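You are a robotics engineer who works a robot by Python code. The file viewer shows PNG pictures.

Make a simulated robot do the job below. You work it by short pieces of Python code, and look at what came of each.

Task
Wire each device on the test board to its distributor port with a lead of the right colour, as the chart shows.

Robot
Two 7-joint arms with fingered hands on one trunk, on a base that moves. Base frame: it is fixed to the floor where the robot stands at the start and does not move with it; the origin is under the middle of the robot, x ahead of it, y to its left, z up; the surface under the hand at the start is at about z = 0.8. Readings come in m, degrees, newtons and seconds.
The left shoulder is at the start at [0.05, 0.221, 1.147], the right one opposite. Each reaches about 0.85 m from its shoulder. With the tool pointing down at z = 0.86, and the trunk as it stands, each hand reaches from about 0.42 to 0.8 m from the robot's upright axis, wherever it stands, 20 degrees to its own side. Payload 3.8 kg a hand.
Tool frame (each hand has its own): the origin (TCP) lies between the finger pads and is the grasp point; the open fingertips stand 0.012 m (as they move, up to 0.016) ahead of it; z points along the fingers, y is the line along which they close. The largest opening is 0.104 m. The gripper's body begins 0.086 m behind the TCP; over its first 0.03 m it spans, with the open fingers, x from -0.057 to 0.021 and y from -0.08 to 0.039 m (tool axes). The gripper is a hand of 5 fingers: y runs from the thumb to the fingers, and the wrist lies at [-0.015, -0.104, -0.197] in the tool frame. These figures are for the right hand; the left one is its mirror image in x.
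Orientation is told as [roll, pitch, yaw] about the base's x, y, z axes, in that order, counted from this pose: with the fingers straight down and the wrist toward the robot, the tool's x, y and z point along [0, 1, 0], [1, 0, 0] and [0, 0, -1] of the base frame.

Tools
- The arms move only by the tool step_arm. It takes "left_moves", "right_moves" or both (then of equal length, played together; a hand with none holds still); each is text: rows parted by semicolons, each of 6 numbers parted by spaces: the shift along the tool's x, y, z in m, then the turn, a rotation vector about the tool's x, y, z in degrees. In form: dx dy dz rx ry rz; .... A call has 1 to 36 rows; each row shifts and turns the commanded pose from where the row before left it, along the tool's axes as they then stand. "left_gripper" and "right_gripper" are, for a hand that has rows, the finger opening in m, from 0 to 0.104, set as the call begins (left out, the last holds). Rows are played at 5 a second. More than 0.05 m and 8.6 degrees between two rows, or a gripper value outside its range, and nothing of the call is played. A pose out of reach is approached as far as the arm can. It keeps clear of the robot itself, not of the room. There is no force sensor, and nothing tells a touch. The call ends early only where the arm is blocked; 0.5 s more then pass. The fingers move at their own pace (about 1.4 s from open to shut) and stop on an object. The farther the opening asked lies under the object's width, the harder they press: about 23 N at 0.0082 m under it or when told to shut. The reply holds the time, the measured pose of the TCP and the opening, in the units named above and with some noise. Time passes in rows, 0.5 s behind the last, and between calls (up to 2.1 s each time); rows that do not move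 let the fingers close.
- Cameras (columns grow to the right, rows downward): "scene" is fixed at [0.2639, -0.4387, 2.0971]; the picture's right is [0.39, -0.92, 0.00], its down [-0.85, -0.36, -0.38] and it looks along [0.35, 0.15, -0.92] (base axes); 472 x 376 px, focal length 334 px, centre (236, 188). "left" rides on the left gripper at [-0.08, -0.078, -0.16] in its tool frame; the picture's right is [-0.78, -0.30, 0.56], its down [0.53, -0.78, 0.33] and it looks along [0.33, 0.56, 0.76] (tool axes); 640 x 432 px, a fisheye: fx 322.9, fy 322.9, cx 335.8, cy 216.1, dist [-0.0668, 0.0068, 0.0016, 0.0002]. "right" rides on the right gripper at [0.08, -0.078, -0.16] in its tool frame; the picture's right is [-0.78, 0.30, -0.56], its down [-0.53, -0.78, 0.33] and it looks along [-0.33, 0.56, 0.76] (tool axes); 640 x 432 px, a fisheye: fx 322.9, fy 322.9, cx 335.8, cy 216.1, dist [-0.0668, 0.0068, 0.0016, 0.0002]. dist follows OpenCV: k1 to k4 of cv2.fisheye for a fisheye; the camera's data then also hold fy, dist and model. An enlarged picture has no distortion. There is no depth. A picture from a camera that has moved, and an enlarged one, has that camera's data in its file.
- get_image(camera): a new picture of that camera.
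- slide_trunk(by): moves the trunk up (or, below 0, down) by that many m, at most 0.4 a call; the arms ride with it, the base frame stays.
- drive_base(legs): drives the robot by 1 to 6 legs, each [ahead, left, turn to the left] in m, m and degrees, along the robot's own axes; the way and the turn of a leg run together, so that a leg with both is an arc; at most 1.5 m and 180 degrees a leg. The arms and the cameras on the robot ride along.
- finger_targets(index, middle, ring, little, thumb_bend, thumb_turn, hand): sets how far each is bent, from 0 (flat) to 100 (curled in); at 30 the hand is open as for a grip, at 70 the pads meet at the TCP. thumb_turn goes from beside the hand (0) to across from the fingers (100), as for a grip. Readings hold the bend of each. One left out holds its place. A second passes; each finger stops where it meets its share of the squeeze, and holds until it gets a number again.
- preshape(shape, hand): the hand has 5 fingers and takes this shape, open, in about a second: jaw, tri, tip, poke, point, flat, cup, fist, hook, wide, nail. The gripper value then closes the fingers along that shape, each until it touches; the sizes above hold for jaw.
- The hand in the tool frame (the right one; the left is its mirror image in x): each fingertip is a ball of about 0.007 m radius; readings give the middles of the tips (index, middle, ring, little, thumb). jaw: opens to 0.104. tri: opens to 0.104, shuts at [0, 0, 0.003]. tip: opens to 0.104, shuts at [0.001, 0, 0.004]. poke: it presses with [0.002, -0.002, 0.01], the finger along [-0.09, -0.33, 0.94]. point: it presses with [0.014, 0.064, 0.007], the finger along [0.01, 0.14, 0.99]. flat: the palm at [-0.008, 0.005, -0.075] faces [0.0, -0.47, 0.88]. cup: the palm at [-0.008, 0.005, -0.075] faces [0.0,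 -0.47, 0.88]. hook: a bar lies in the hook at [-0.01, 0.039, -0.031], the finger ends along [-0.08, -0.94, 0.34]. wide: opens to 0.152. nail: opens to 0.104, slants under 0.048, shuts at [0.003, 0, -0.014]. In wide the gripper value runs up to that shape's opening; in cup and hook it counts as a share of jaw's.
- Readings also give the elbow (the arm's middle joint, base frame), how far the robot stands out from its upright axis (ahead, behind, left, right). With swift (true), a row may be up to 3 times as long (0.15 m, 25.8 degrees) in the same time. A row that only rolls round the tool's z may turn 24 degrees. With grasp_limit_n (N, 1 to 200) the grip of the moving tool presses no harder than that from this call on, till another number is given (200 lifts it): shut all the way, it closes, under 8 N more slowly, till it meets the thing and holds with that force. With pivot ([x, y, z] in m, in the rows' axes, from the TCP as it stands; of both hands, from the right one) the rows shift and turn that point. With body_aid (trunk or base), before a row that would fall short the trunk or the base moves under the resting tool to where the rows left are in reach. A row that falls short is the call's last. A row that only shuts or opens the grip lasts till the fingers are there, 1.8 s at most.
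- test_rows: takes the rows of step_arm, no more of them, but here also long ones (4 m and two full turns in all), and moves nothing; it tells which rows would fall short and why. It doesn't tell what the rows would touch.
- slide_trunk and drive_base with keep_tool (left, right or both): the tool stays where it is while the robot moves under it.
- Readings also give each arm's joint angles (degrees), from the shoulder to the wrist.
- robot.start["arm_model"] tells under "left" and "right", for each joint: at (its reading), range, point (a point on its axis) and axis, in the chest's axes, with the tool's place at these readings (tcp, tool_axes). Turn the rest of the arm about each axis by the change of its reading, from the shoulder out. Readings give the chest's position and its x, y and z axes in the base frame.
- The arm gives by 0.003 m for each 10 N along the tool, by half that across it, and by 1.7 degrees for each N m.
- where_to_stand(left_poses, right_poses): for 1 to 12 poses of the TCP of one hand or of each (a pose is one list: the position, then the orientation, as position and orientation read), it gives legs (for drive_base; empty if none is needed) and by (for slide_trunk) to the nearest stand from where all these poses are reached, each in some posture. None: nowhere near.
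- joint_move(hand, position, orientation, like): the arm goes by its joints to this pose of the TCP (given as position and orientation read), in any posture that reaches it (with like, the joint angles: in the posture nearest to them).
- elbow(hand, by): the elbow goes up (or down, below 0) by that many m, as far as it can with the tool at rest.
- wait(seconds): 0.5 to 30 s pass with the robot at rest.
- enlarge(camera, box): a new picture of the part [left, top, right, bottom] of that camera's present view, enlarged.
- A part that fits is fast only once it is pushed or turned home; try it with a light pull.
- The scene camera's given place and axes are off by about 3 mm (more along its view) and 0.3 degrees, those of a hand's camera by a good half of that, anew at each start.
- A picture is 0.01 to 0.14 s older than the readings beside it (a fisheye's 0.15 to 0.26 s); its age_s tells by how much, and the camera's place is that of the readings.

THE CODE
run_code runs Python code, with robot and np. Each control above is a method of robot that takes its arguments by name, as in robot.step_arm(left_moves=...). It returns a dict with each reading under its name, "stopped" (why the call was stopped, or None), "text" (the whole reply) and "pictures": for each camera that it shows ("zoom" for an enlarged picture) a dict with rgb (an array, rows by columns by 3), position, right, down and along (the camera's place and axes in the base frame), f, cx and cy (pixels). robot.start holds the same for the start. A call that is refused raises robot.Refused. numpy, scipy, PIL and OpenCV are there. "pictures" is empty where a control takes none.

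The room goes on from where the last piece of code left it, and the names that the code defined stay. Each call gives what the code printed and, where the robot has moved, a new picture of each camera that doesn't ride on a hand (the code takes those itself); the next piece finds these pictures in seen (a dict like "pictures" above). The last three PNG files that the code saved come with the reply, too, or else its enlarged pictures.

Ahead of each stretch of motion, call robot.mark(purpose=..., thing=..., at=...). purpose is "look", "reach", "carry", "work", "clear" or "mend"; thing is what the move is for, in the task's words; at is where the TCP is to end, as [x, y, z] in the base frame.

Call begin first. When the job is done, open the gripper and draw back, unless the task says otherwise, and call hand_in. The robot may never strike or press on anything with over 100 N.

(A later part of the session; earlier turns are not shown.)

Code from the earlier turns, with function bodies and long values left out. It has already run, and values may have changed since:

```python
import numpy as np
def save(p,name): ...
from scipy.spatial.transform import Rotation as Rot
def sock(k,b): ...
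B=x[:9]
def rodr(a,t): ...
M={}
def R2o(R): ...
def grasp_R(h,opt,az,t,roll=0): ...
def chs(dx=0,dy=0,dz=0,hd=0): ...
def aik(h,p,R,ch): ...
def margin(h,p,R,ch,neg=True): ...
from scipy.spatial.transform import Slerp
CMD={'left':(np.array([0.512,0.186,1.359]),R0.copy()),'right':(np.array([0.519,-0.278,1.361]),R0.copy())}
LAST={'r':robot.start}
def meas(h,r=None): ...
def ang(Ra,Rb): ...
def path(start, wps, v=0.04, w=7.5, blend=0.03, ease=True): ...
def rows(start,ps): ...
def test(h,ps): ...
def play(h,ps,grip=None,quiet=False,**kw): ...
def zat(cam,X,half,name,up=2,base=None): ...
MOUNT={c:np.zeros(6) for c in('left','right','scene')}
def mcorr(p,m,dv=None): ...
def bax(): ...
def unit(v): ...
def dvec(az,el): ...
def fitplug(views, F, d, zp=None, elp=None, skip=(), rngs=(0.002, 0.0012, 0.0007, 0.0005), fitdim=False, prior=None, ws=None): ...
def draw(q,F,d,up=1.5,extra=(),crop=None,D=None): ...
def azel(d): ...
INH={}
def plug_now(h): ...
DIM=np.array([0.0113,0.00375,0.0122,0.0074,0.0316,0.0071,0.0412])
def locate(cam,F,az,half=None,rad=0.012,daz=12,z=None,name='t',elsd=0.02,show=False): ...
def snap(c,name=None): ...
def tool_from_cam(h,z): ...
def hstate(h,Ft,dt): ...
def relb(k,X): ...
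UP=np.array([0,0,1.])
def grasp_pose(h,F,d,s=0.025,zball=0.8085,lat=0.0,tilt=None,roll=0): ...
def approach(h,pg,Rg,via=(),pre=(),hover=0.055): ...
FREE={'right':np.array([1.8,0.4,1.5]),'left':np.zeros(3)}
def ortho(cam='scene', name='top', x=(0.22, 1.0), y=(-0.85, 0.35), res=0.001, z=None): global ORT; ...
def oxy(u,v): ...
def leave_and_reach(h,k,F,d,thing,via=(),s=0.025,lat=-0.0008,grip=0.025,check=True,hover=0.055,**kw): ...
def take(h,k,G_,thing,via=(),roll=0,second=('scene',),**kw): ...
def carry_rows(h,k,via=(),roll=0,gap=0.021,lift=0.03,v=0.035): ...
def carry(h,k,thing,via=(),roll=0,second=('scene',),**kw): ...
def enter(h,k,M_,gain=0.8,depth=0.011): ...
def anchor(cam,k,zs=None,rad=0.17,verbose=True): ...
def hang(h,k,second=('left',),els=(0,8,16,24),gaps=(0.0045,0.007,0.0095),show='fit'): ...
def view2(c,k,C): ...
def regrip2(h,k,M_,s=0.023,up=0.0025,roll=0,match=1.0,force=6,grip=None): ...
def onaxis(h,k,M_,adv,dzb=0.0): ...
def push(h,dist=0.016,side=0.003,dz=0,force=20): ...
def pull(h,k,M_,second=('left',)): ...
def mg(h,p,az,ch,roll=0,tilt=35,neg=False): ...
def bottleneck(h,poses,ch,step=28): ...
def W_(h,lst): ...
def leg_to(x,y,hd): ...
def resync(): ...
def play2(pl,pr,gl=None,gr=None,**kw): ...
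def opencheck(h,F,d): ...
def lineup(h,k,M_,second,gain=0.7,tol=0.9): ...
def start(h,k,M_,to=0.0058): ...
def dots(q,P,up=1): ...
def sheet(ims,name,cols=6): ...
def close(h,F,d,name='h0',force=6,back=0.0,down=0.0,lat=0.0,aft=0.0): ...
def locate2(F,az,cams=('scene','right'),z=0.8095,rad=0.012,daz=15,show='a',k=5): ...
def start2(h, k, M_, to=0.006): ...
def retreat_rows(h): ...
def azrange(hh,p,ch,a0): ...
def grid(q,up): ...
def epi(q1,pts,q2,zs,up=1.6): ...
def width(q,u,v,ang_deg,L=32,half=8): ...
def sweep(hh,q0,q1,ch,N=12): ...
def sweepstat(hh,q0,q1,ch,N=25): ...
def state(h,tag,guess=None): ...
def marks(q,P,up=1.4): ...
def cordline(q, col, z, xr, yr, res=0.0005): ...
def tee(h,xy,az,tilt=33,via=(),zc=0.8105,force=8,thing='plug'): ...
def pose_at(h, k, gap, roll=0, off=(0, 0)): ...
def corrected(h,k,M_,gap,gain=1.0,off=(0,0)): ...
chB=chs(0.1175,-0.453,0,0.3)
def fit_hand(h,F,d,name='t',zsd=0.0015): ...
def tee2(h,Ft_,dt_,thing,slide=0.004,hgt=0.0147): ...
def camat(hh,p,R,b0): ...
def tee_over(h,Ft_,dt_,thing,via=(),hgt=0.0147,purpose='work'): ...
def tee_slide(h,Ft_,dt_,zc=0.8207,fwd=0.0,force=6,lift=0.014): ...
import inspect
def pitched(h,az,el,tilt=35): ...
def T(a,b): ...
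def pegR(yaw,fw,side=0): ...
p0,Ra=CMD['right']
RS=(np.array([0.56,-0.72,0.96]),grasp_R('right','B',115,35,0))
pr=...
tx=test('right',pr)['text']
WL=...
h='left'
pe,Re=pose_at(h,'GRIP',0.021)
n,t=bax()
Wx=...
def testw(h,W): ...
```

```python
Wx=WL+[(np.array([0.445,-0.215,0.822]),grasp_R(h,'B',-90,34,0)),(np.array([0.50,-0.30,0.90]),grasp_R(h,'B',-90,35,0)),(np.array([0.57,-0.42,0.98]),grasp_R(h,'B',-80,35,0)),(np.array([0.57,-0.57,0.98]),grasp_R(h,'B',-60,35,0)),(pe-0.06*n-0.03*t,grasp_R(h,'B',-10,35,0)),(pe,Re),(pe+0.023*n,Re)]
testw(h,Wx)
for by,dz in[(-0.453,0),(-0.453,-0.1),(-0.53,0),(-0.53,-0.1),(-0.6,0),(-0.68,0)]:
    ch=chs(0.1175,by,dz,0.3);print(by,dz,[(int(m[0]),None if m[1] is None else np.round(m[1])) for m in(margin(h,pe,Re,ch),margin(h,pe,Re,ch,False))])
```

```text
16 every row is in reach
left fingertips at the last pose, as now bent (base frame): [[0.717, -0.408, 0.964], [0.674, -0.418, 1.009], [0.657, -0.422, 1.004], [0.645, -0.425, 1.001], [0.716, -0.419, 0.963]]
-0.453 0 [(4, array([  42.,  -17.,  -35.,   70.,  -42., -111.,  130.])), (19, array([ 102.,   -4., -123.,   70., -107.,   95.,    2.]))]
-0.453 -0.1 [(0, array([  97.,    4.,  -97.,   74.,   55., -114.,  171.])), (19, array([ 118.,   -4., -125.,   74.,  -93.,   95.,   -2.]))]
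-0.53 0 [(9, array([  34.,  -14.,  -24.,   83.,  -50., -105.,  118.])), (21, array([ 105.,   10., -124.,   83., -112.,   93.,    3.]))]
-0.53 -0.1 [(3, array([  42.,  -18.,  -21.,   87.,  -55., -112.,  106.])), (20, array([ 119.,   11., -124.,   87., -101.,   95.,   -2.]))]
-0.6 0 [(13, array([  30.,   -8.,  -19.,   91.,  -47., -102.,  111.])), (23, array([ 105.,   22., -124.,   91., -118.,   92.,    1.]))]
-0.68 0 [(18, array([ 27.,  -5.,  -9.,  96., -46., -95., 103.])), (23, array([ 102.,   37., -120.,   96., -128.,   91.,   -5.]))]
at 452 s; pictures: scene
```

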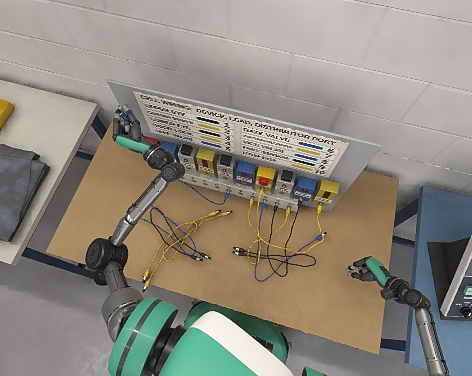

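```python
WL=[(np.array([0.60,0.0,1.18]),pitched('left',-20,64)),(np.array([0.565,-0.12,1.04]),pitched('left',-65,30)),(np.array([0.52,-0.205,0.91]),pitched('left',-85,-8)),(np.array([0.505,-0.23,0.845]),pitched('left',-88,-15))]
pl=path(CMD['left'],WL,v=0.03,w=6.5,blend=0.04);tx=test('left',pl)['text'];print(len(pl),tx.split('\n')[0])
if tx.startswith('every'):
    robot.mark(purpose='mend',thing='blue plug, loose in the fingers, down to the table for a new grip',at=pl[-1][0].tolist());r=play('left',pl)
    p,R=meas('left');za=zat('left',p+R@np.array([-0.005,0,-0.005]),110,'a',0);save(za,'a.png');q,_=snap('left','l')
    ortho(x=(0.30,0.76),y=(-0.42,0.15),res=0.0005,name='top')
```

```text
27 every row is in reach
left t 457.5 pos [ 0.5043 -0.2297  0.8437] err mm [-0.7  0.3 -1.3] rot [0.1 0.  0.1] open 0.0 q [-66.2, 107.8, 25.1, 125.8, 6.4, -27.5, 115.4]
at 457 s; pictures: scene, a.png, l.png, top.png
```

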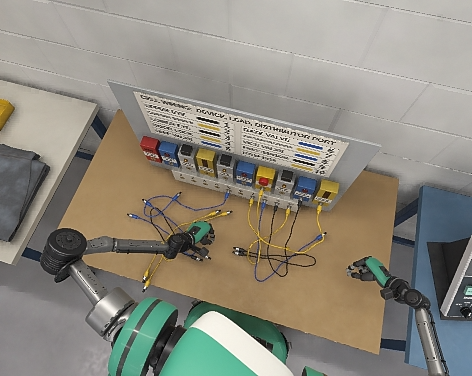

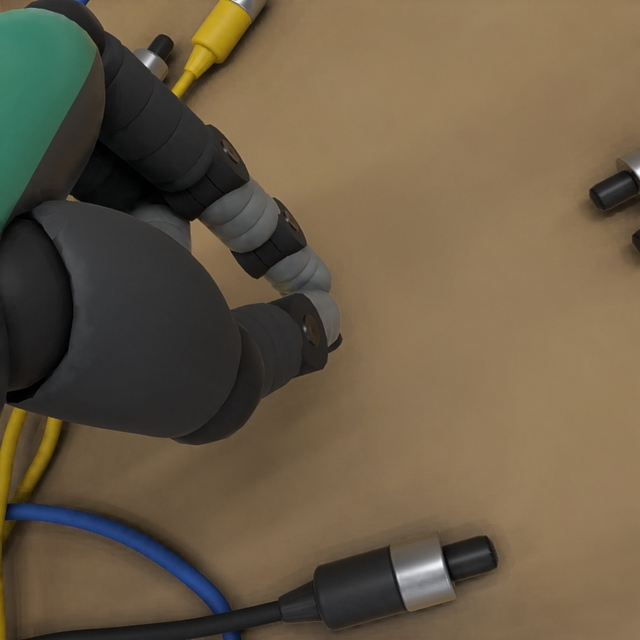

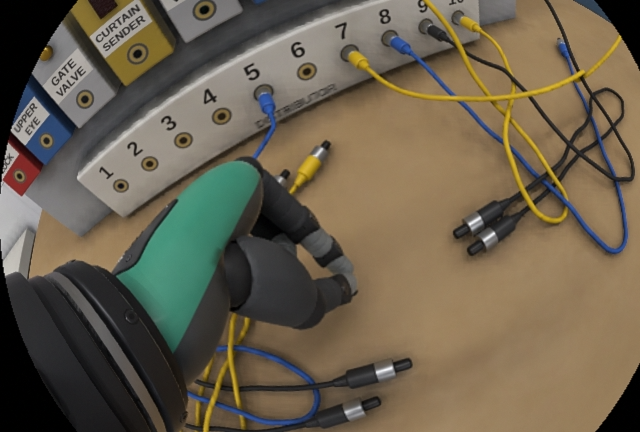

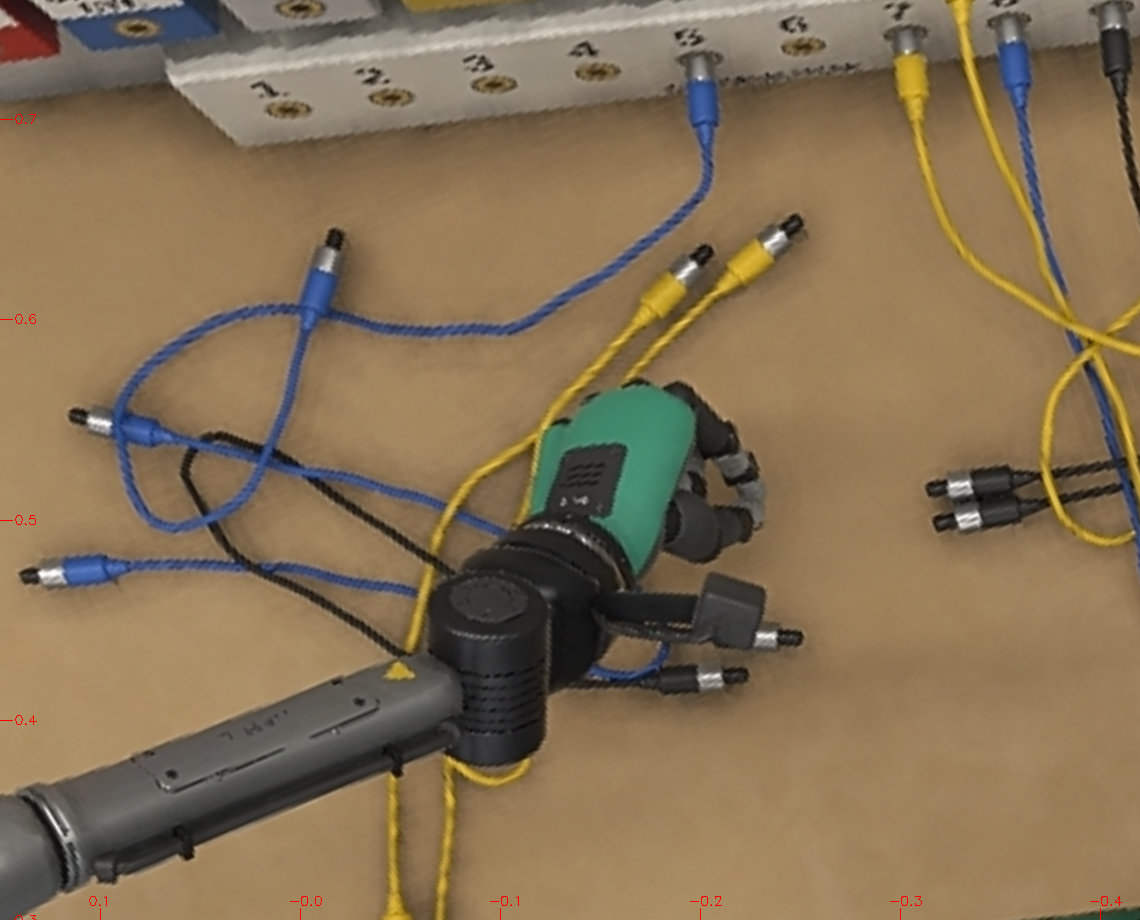

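```python
F,d=locate2(np.array([0.635,-0.016,0.8095]),-15,cams=('scene',),show='a',k=2)
Fy,dy,_,im1,_=locate('scene',np.array([0.626,-0.194]),-45)
Fy2,dy2,_,im2,_=locate('scene',np.array([0.638,-0.238]),-47)
sheet([im1,im2],'b',2)
zb=zat('right',F-0.02*d,16,'c',0);save(zb,'c.png')
```

```text
scene F [ 0.6332 -0.0163  0.8095] [-15.   -6.7] ql 0.90
F [ 0.6327 -0.0168  0.8113] [-14.9  -7. ] ql 0.89
scene F [ 0.6273 -0.1972  0.8095] [-42.   -3.7] ql 0.81
scene F [ 0.6425 -0.2419  0.8095] [-48.7   0.5] ql 0.86
at 457 s; pictures: a.png, b.png, c.png
```

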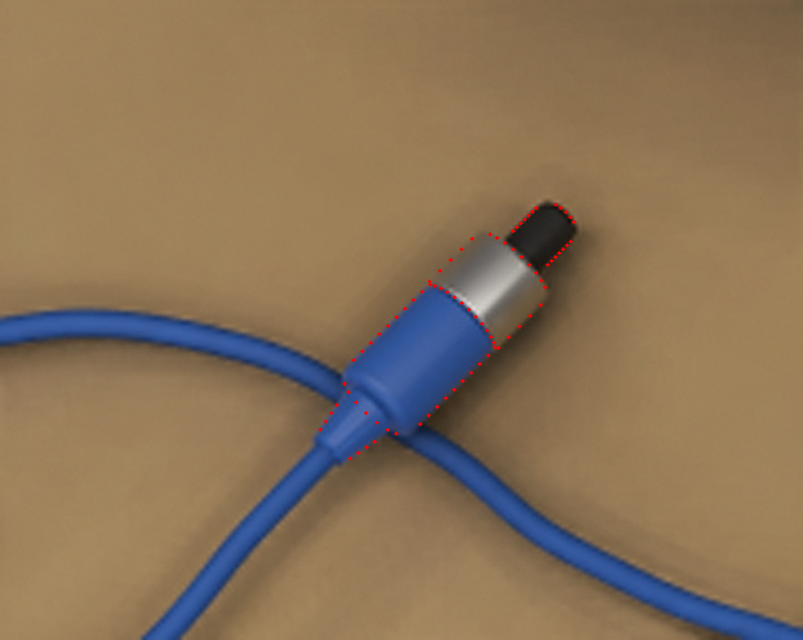

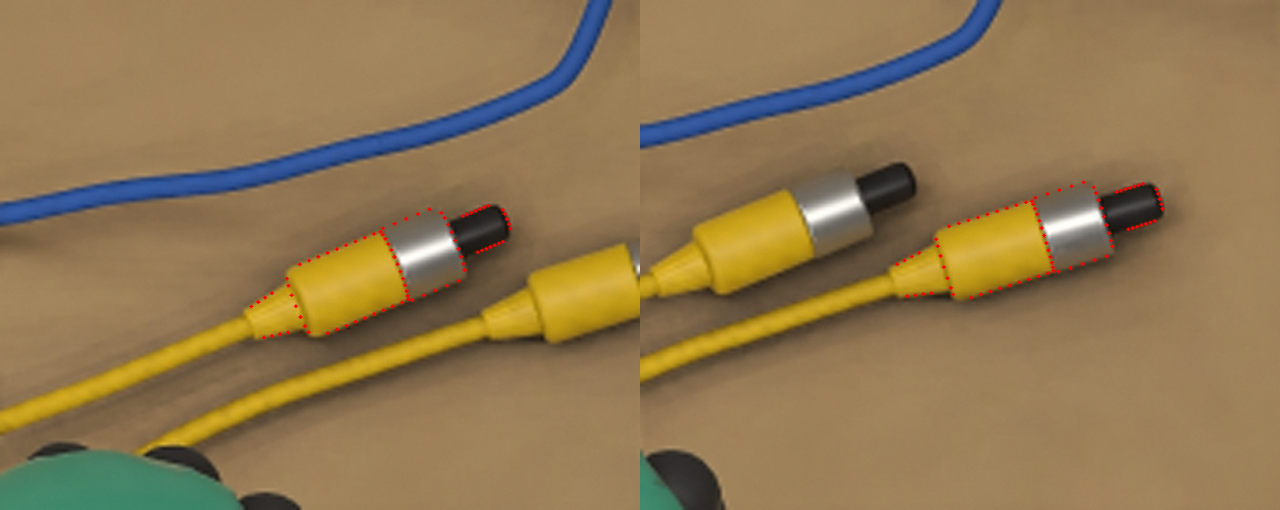

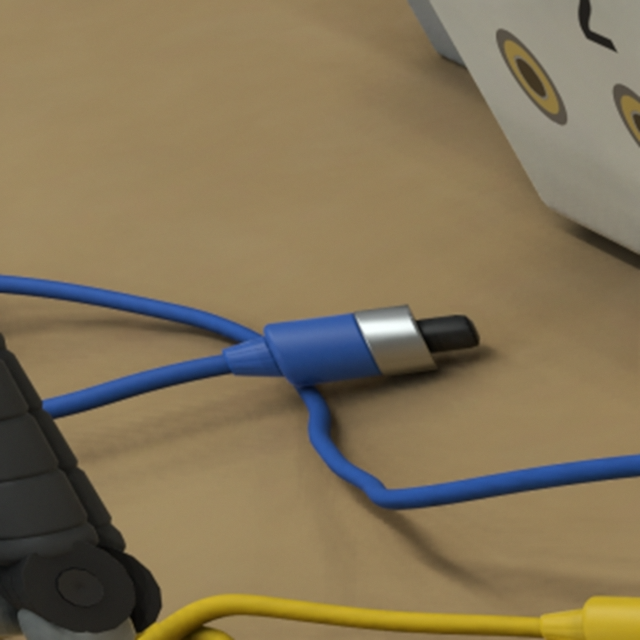

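```python
h='left';F=np.array([0.6332,-0.0163,0.8098]);d=dvec(np.radians(-15),np.radians(-7.5))
p0,Ra=CMD[h]
G_=leave_and_reach(h,None,F,d,'blue plug of the lead from port 5',via=[(p0+[0.02,0.03,0.045],Ra)],s=0.020,lat=0.0,grip=0.023,zball=0.8075,hover=0.05,tilt=35)
print(LAST['r']['left_joint angles'])
```

```text
16 left hand would fall short: row 14, 15 (row 14: joint 1, 7 at its end (1 is at the shoulder); short by 0.01 m and 0.0 degrees; another posture of the arm reaches the last pose; with body_aid the robot looks for a place from which the rows are in reach)
left fingertips at the last pose, as now bent (base frame): [[0.616, -0.009, 0.81], [0.578, -0.004, 0.86], [0.561, -0.001, 0.858], [0.548, 0.001, 0.857], [0.611, -0.019, 0.81]]
[-66.2, 107.8, 25.1, 125.8, 6.4, -27.5, 115.4]
at 457 s; pictures: scene
```

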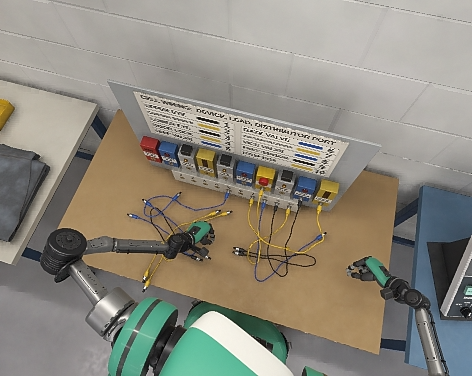

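```python
pg,Rg=grasp_pose(h,F,d,s=0.020,lat=0.0,zball=0.8075,tilt=35);ph=pg+0.055*UP
Q,E=aik(h,ph,Rg,chB);rg=M[h]['rng'];m=np.minimum(Q-rg[:,0],rg[:,1]-Q).min(1);q0=np.array(LAST['r']['left_joint angles'])
for i in np.argsort(-m)[:40:3]:
    if Q[i,5]<0:print(np.round(Q[i]),int(m[i]),np.round(E[i],2),np.round(sweepstat(h,q0,Q[i],chB),3))
print(LAST['r']['left_elbow'])
```

```text
[  0.  35.   3. 106.   1. -72.  93.] 37 [ 0.16 -0.06  0.99] [ 0.413  0.834 -0.059 -0.254]
[  3.  55. -12. 106.  11. -71. 112.] 37 [0.17 0.   1.06] [ 0.343  0.834 -0.059 -0.254]
[  2.  52.  -9. 106.   9. -71. 109.] 37 [ 0.16 -0.01  1.05] [ 0.353  0.834 -0.059 -0.254]
[  1.  25.   9. 106.  -4. -72.  83.] 37 [ 0.16 -0.1   0.97] [ 0.458  0.834 -0.059 -0.254]
[  4.  15.  15. 106.  -9. -71.  74.] 37 [ 0.17 -0.15  0.95] [ 0.51   0.834 -0.059 -0.254]
[  6.  61. -19. 106.  14. -69. 118.] 37 [0.18 0.02 1.08] [ 0.326  0.834 -0.059 -0.254]
[ 34.  75. -56. 106.  21. -65. 134.] 37 [0.21 0.04 1.15] [ 0.304  0.834 -0.059 -0.254]
[  5.  12.  17. 106. -10. -71.  71.] 34 [ 0.18 -0.16  0.95] [ 0.529  0.834 -0.059 -0.254]
[  75.   77. -103.  106.   25.  -61.  143.] 28 [0.23 0.05 1.2 ] [ 0.307  0.834 -0.059 -0.254]
[  8.   2.  23. 106. -15. -69.  61.] 25 [ 0.19 -0.21  0.94] [ 0.594  0.834 -0.059 -0.254]
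[  99.   74. -130.  106.   27.  -59.  150.] 16 [0.25 0.04 1.22] [ 0.324  0.819 -0.059 -0.254]
[0.2494, 0.0419, 1.2444]
at 457 s; pictures: none, as the robot has not moved
```

```python
robot.mark(purpose='reach',thing='blue plug of the lead from port 5',at=pg.tolist())
r=robot.joint_move(hand='left',position=ph.tolist(),orientation=list(R2o(Rg)),like=[10,66,-28,106,16,-68,124]);LAST['r']=r;print(r['stopped'],r['left_joint angles'],r['left_position'],ph)
CMD[h]=meas(h)
F1,d1,im=fit_hand(h,F,d,zsd=0.0006);sheet([im],'g')
```

```text
None [8.2, 65.6, -24.4, 106.8, 15.4, -68.1, 122.5] [0.6127, -0.0101, 0.8653] [ 0.6125 -0.0107  0.866 ]
fit [ 0.6312 -0.0149  0.8106] [-14.7  -7.6] ql 0.70
at 460 s; pictures: scene, g.png
```

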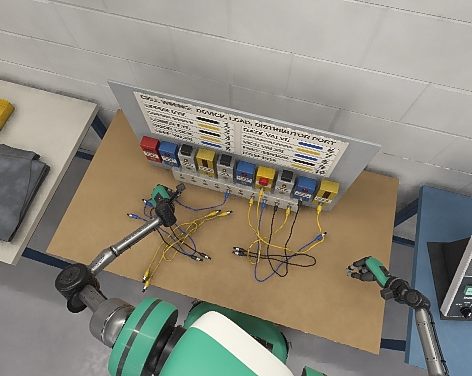

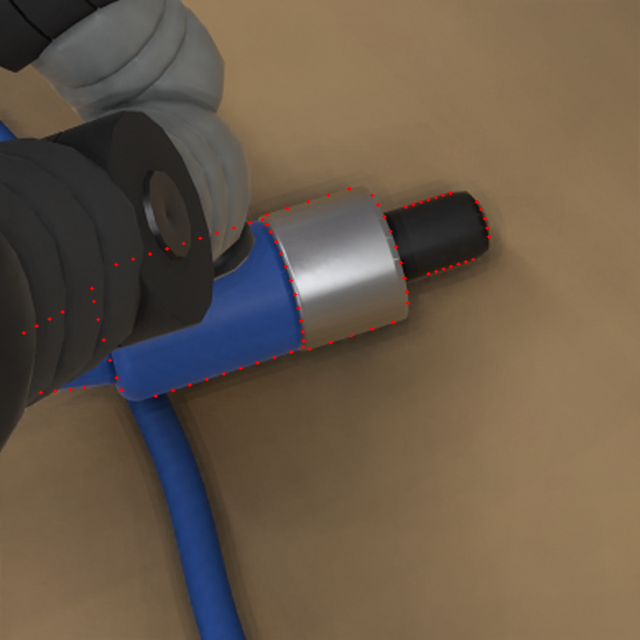

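```python
F=np.array([0.6317,-0.0152,0.8100]);pg,Rg=grasp_pose(h,F,d1,s=0.0200,lat=0.0005,zball=0.8070,tilt=35)
play(h,[(pg+a*UP,Rg) for a in(0.047,0.034,0.02,0.009,0.003,0,0)],grip=0.023)
G_=opencheck(h,F,d1)
```

```text
left t 462.3 pos [ 0.6107 -0.0097  0.8141] err mm [-0.4 -0.4  2.9] rot [-0.3  0.3  0.3] open 0.0213 q [8.1, 59.5, -27.1, 99.7, 9.9, -64.0, 123.2] 
open: s 19.1 up 3.9 lat -1.2 | pitch -0.4 yaw 9.9 | F(d,u,y) [21.1  0.9  2.1] ql 0.85
at 462 s; pictures: scene, g.png
```

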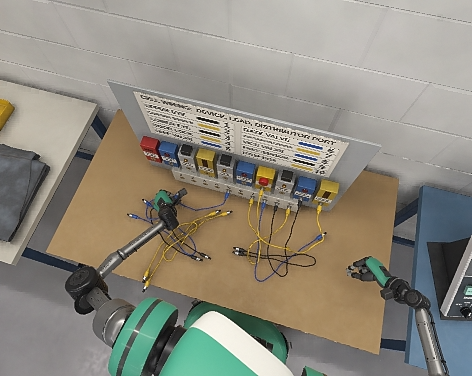

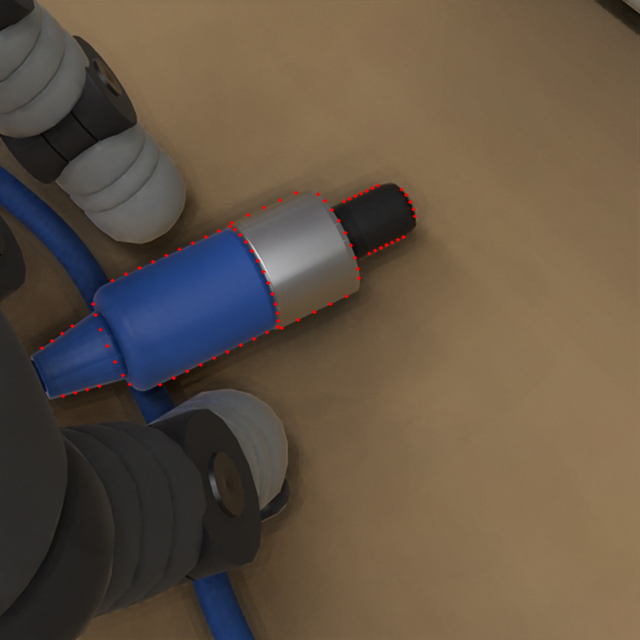

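```python
F,d=G_;p0,Ra=CMD[h];Rn=rodr([0,0,1],np.radians(9))@Ra;p1=p0-0.0005*UP-0.0003*unit(np.r_[d[:2],0])+0.0005*Rn[:,1]
play(h,[(p1,Rn)] if ang(Ra,Rn)<8.5 else [(p0,rodr([0,0,1],np.radians(4.5))@Ra),(p1,Rn)],quiet=True)
o=close(h,F,d,force=5)
```

```text
0.0174 [-0.0008, 0.0124, 0.0035] [-0.0009, -0.0139, 0.0024]
left t 465.9 pos [ 0.6117 -0.01    0.8294] err mm [ 0.9 -1.2 -0.3] rot [-0.6  0.3  0.4] open 0.0154 q [11.2, 56.5, -27.0, 101.0, 8.9, -74.9, 127.5] 
s 21.2 up 4.7 lat -0.1 | pitch 1.4 yaw 5.2 | F(d,u,y) [23.   2.4  1.8] ql 0.54 [-0.0014, 0.0127, 0.0045] [-0.002, -0.0124, 0.0016]
at 466 s; pictures: scene, g.png
```

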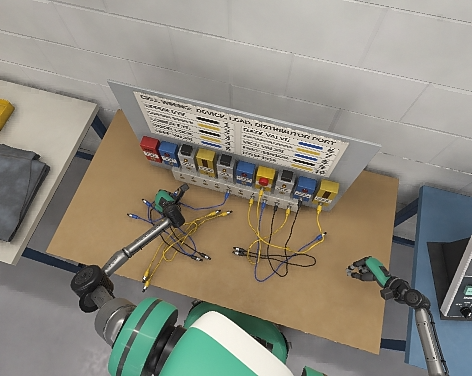

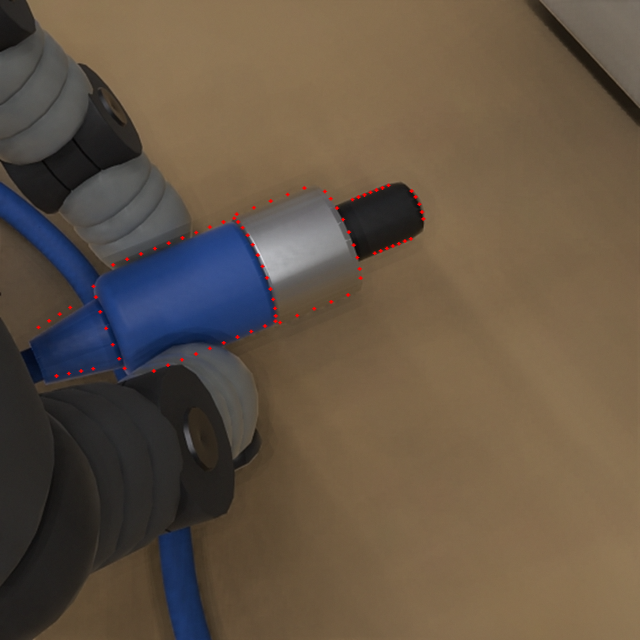

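```python
im=state(h,'rest');Fp,dp=plug_now(h);zb=zat('right',Fp-0.02*dp,14,'c',0);sheet([im,zb['rgb']],'g',2);print(LAST['r'][h+'_opening'],LAST['r'][h+'_bend'])
```

```text
rest s 21.0 up 4.8 lat -0.4 | pitch 1.2 yaw 5.8 | F(d,u,y) [22.8  2.4  1.8] ql 0.56 z 0.8294 cmd 0.8297 [-0.0014  0.0127  0.0045] [-0.002  -0.0124  0.0016]
0.0154 [65.0, 97.0, 99.0, 100.0, 64.0, 100.0]
at 469 s; pictures: g.png
```

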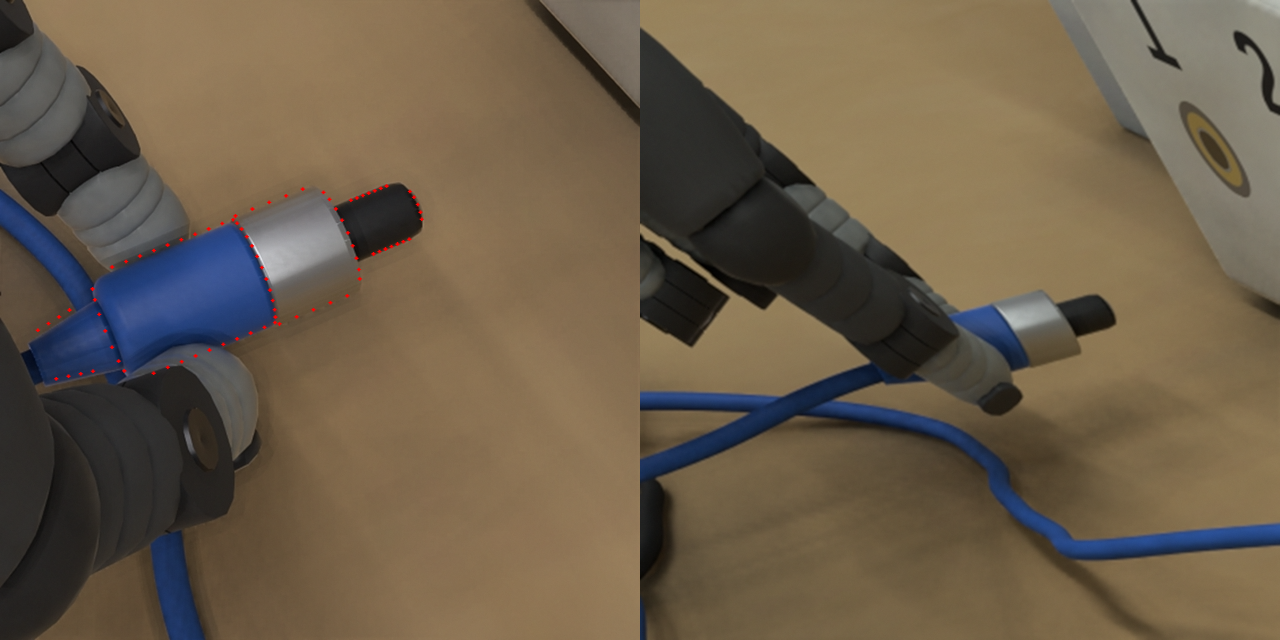

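```python
pe,Re=pose_at(h,'GRIP',0.021)
via=[(np.array([0.60,-0.01,0.95]),pitched(h,-20,0)),(np.array([0.595,-0.06,1.15]),pitched(h,-45,15)),(np.array([0.605,-0.24,1.28]),pitched(h,-62,20)),(np.array([0.60,-0.47,1.17]),pitched(h,-65,10)),(np.array([0.59,-0.55,1.03]),pitched(h,-50,0)),(pe-0.07*n-0.035*t+0.012*UP,grasp_R(h,'B',-12,35,0))]
ps=carry_rows(h,'GRIP',via);print(len(ps),test(h,ps)['text'])
```

```text
39 every row is in reach
left fingertips at the last pose, as now bent (base frame): [[0.698, -0.404, 0.966], [0.66, -0.421, 1.008], [0.642, -0.425, 1.005], [0.629, -0.426, 1.004], [0.698, -0.43, 0.967]]
at 472 s; pictures: scene
```

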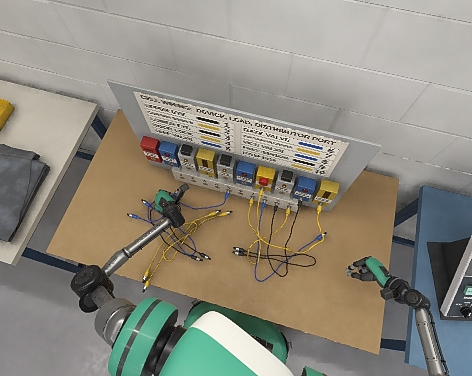

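```python
im=state(h,'before')
M_=carry(h,'GRIP','blue lead from port 5',via=via,second=('right',),v=0.042)
print(LAST['r']['left_joint angles'])
```

```text
before s 20.9 up 5.1 lat -0.8 | pitch 1.6 yaw 6.2 | F(d,u,y) [22.7  2.8  1.4] ql 0.52 z 0.8294 cmd 0.8297 [-0.0014  0.0127  0.0045] [-0.002  -0.0124  0.0016]
34 every row is in reach
left t 483.6 pos [ 0.6955 -0.4172  0.97  ] err mm [ 0.8 -0.1  5. ] rot [-0.5  0.1  0.2] open 0.0109 q [79.1, 5.9, -89.2, 74.3, 34.9, -110.5, 164.9] 
left anchor ['LOWER'] [1.1 0.3 0.8] [-0.03  0.02  0.04] cost 0.0
mono ring [-20.3  -0.8  12.9] tip [-9.1 -0.1 14.3] az/el [3.7 7. ] ql 0.39
right anchor ['GRIP'] [0.5 1.1 0.4] [ 0.15 -0.13  0.01] cost 0.3
both ring [-20.   -0.6  12.3] tip [-8.8  0.1 13.8] az/el [3.7 7.8] ql 0.27
s 19.1 up 10.5 lat -3.5 | pitch 9.6 yaw 9.6 | F(d,u,y) [19.4 10.8 -0.3]
[79.1, 5.9, -89.2, 74.3, 34.9, -110.5, 164.9]
at 484 s; pictures: scene, fit.png
```

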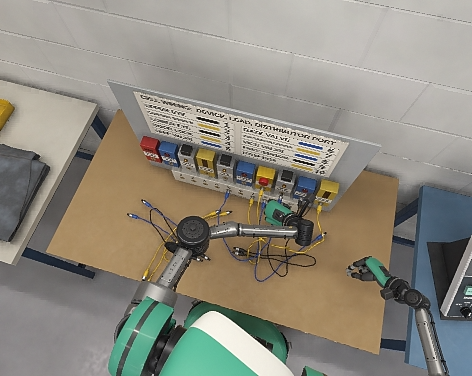

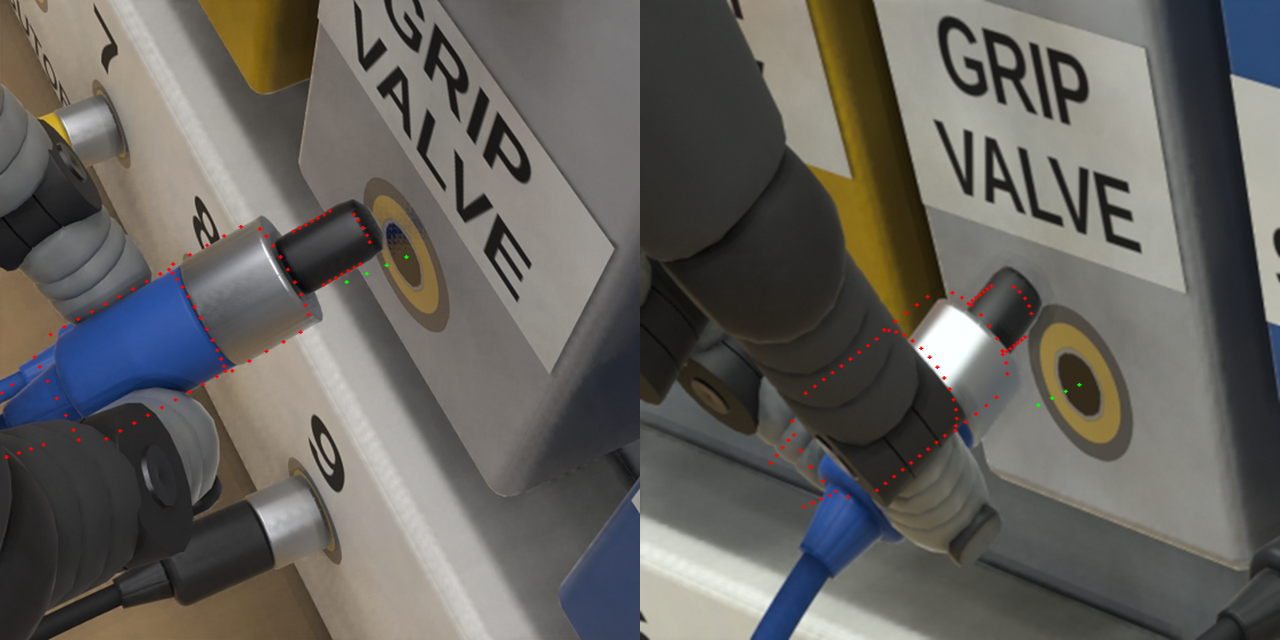

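```python
def refit(h,k,second,F0=None,els=(0,12,22,32),azs=(-6,6),show='fit'):
    n,t=bax();Fp,dp=plug_now(h);z=zat(h,Fp-0.002*dp,66,'m_'+h,0);dv=anchor(h,k,[z],verbose=False);V=[mcorr(z,MOUNT[h],dv)]
    p,R=tool_from_cam(h,z);Rd=Rot.from_rotvec(dv[3:]).as_matrix();p=z['position']+dv[:3]+Rd@(p-z['position']);R=Rd@R
    for c in second:V.append(view2(c,k,Fp-0.01*n))
    best=None;c0=p+R@np.array([0,-0.002,0.0035])
    for el in els:
      for a in azs:
        for up in(0.002,0.006):
            d0=dvec(B[2]+np.radians(a),np.radians(el));o_=fitplug(V,c0+up*UP+0.021*d0,d0,skip=(5,7),rngs=(0.003,0.002,0.001,0.0006))
            if best is None or o_[2]>best[2]:best=o_
    F_,d_,ql=best;INH[h]=(R.T@(F_-p),R.T@d_)
    print('ring',np.round(relb(k,F_),1),'tip',np.round(relb(k,F_+DIM[0]*d_),1),'az/el',np.round(azel(d_)-[np.degrees(B[2]),0],1),'ql %.2f'%ql,hstate(h,*INH[h]),'| tool-cmd',np.round(relb(k,p)-relb(k,CMD[h][0]),1))
    sheet([draw(v,F_,d_,640/v['rgb'].shape[0]) for v in V],show,2);return F_,d_,(p,R)
M_=refit(h,'GRIP',('right',))
q,_=snap('right','l');ortho(x=(0.36,0.82),y=(-0.70,0.0),res=0.0006,name='top')
```

```text
left anchor ['LOWER'] [1.1 0.3 0.8] [-0.03  0.02  0.04] cost 0.0
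right anchor ['GRIP'] [0.5 1.1 0.4] [ 0.15 -0.13  0.01] cost 0.3
ring [-17.8  -0.   11.5] tip [-7.4 -0.4 15.9] az/el [-1.9 23.2] ql 0.43 s 23.2 up 3.2 lat -1.0 | pitch 25.0 yaw 3.7 | F(d,u,y) [21.5 10.1  0.5] | tool-cmd [4.8 1.6 4.2]
at 484 s; pictures: fit.png, l.png, top.png
```

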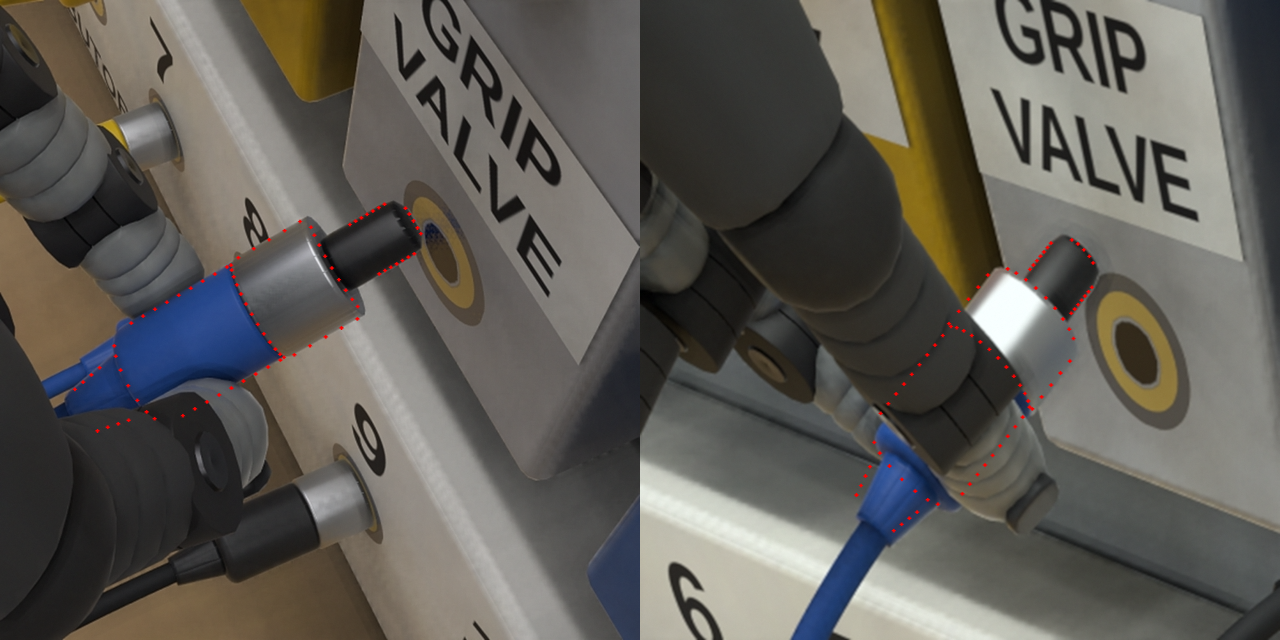

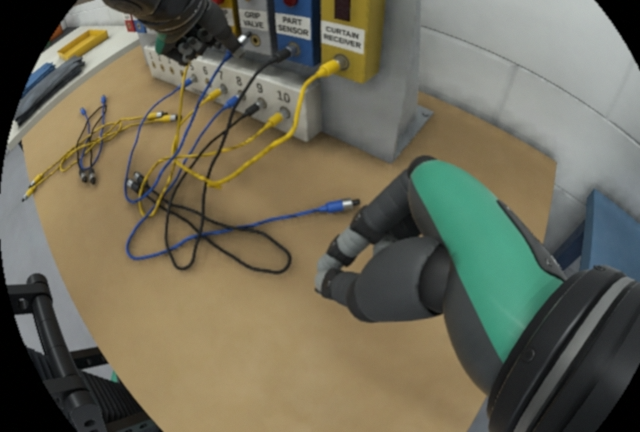

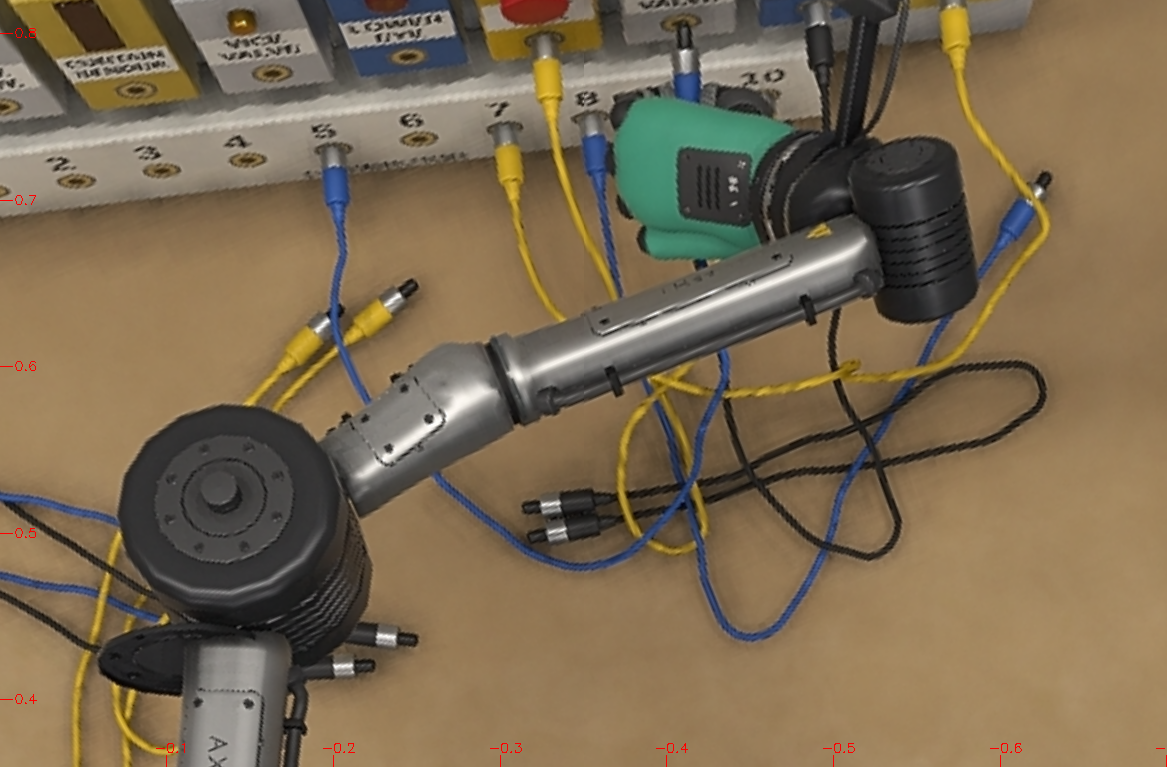

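```python
k='GRIP';p1,R1_=corrected(h,k,M_,0.0137,0.7);print(relb(k,p1)-relb(k,CMD[h][0]),ang(R1_,CMD[h][1]))
ps=[(0.5*(p1+CMD[h][0])-0.002*n,Slerp([0,1],Rot.from_matrix([CMD[h][1],R1_]))(0.5).as_matrix()),(p1-0.001*n,R1_),(p1,R1_),(p1,R1_),(p1,R1_)]
tx=test(h,ps+[(p1+0.015*n+0.012*UP,R1_)])['text'];print(tx.split('\n')[0])
if tx.startswith('every'):
    robot.mark(purpose='work',thing='plug into GRIP VALVE',at=(sock(k,B)-0.028*n).tolist())
    r=play(h,ps);M_=refit(h,k,('right',),els=(14,22),azs=(0,))
```

```text
[  4.0233  -0.3567 -13.4096] 4.603856427854065
every row is in reach
left t 484.8 pos [ 0.7013 -0.4176  0.9548] err mm [ 2.6 -0.6  3.2] rot [-0.5 -0.1  0.1] open 0.0109 q [78.3, 4.1, -87.7, 68.8, 37.0, -109.1, 161.8] 
left anchor ['LOWER'] [ 2.  -0.   0.6] [-0.07 -0.04 -0.04] cost 0.2
right anchor [] [ 0.   1.  -0.5] [ 0.04 -0.03  0.07] cost 0.0
ring [-13.4   0.7  -6.2] tip [-2.8  0.5 -2.3] az/el [-1.2 20.4] ql 0.37 s 22.3 up 0.7 lat 0.4 | pitch 26.5 yaw 3.0 | F(d,u,y) [21.5  7.8  1.6] | tool-cmd [4.7 1.2 4. ]
at 485 s; pictures: scene, fit.png
```

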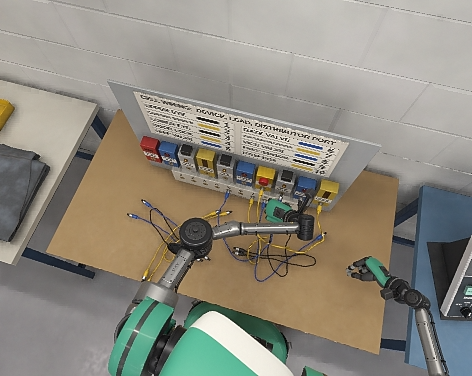

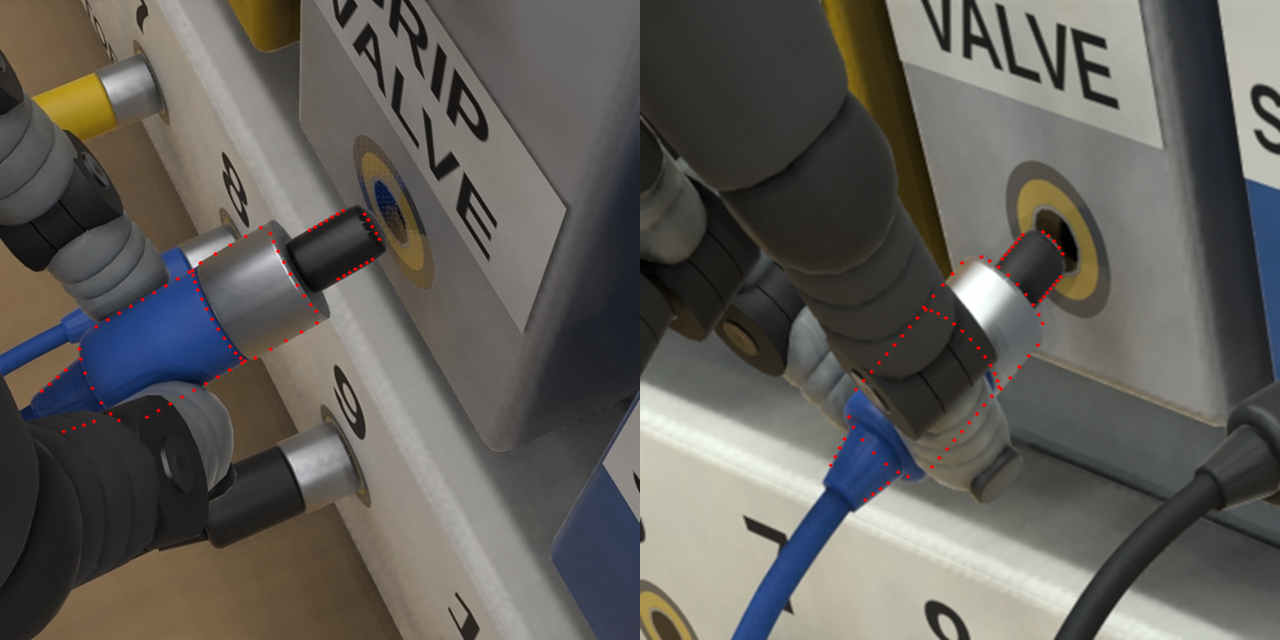

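```python
p1,R1_=CMD[h]
def nb(a,b,c):return 1e-3*(a*n+b*t+c*UP)
ps=[p1+nb(1.0,-0.5,1.8),p1+nb(4.3,-0.5,2.0),p1+nb(4.8,-0.6,4.5),p1+nb(4.8,-0.7,7.5),p1+nb(5.2,-0.8,10.5),p1+nb(5.6,-0.8,12),p1+nb(5.6,-0.8,12),p1+nb(5.6,-0.8,12)]
FREE[h]=relb(k,M_[2][0])-relb(k,CMD[h][0])
r=play(h,[(p,R1_) for p in ps]);M_=hang(h,k,('right',),els=(0,8,16),gaps=(0.006,0.008,0.0105))
```

```text
left t 486.9 pos [ 0.7041 -0.4162  0.9666] err mm [-0.3  0.9  3. ] rot [-0.6 -0.1  0.2] open 0.0114 q [79.3, 3.9, -86.8, 68.2, 37.1, -109.6, 160.5] 
left anchor [] [1.3 0.5 1.2] [ 0.01 -0.    0.02] cost 0.0
right anchor [] [ 0.   1.  -0.5] [ 0.04 -0.03  0.07] cost 0.0
ring [-8.4  2.3 -1.8] az/el [-0.6  0.8] ql 0.39 s 20.7 up -0.0 lat 0.8 | pitch 6.9 yaw 4.3 | F(d,u,y) [22.4 -0.4  2.3] | tool-cmd [4.  3.  4.6]
at 487 s; pictures: scene, fit.png
```

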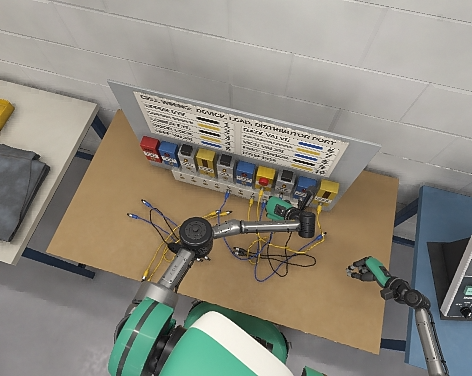

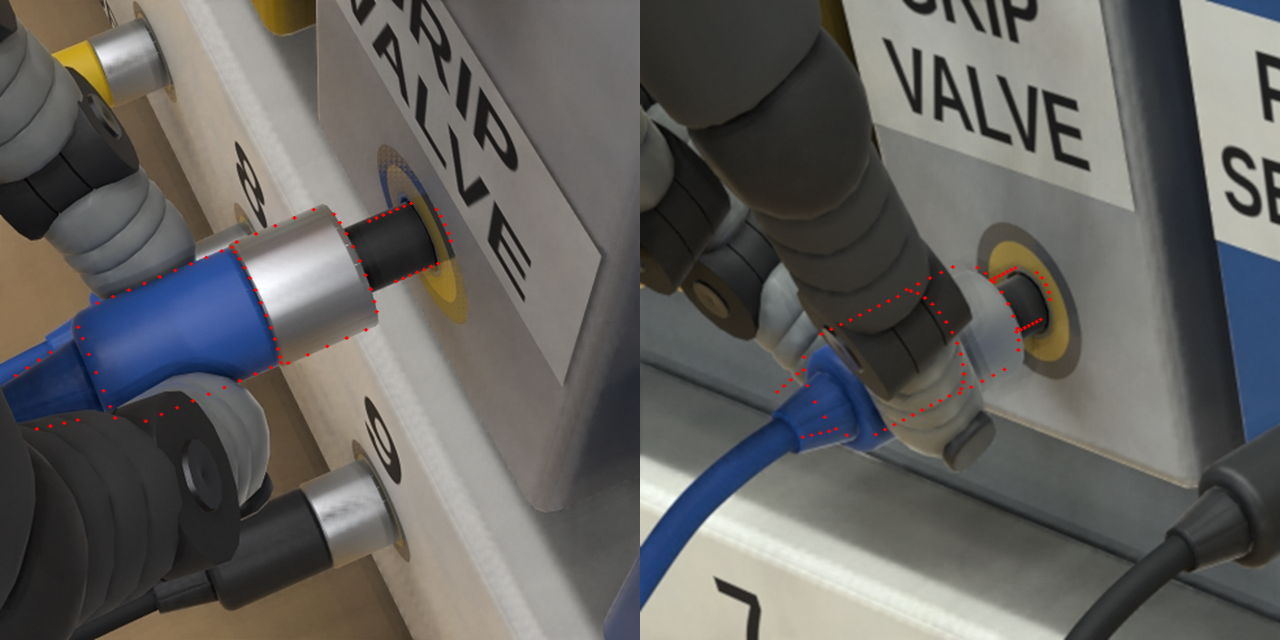

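```python
INH[h]=(M_[2][1].T@(M_[0]-M_[2][0]),M_[2][1].T@M_[1]);im=state(h,'mouth');sheet([im],'g')
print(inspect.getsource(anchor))
```

```text
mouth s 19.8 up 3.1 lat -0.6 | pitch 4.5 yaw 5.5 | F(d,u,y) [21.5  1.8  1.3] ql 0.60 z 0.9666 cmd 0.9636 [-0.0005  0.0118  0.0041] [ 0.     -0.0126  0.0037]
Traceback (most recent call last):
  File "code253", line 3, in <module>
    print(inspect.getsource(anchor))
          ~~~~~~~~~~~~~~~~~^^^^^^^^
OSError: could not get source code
at 487 s; pictures: g.png
```

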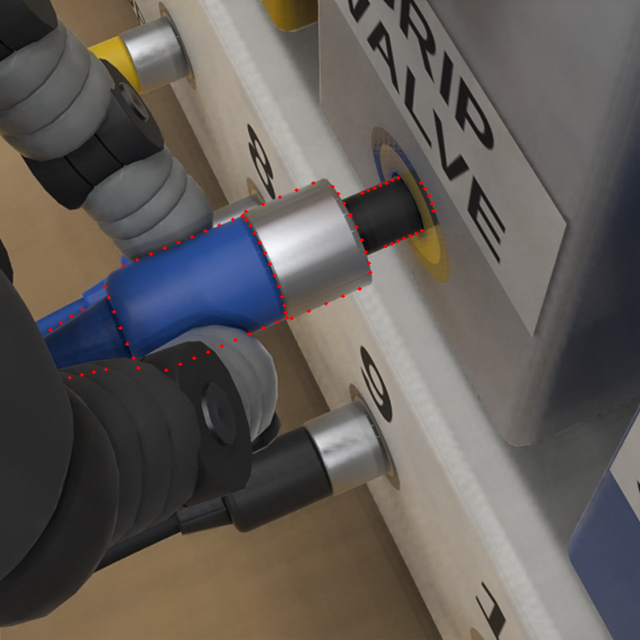

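```python
r=push(h,0.0165,side=0.0045,dz=0.0,force=18);M_=hang(h,k,('right',),els=(0,),gaps=(0,0.002,0.0045))
```

```text
left t 488.2 pos [ 0.7159 -0.4181  0.9692] err mm [-5.4  1.4  5.6] rot [-0.4  0.4  0.5] open 0.0106 q [79.7, 1.3, -86.5, 62.2, 36.9, -107.7, 158.1] 
left anchor [] [1.3 0.5 1.2] [ 0.01 -0.    0.02] cost 0.0
right anchor [] [ 0.   1.  -0.5] [ 0.04 -0.03  0.07] cost 0.0
ring [-0.5  0.9 -0.2] az/el [1.7 0.7] ql 0.30 s 18.1 up 0.4 lat 1.9 | pitch 7.3 yaw 6.3 | F(d,u,y) [19.6 -0.1  3.8] | tool-cmd [-2.   4.3  5.9]
at 488 s; pictures: scene, fit.png
```

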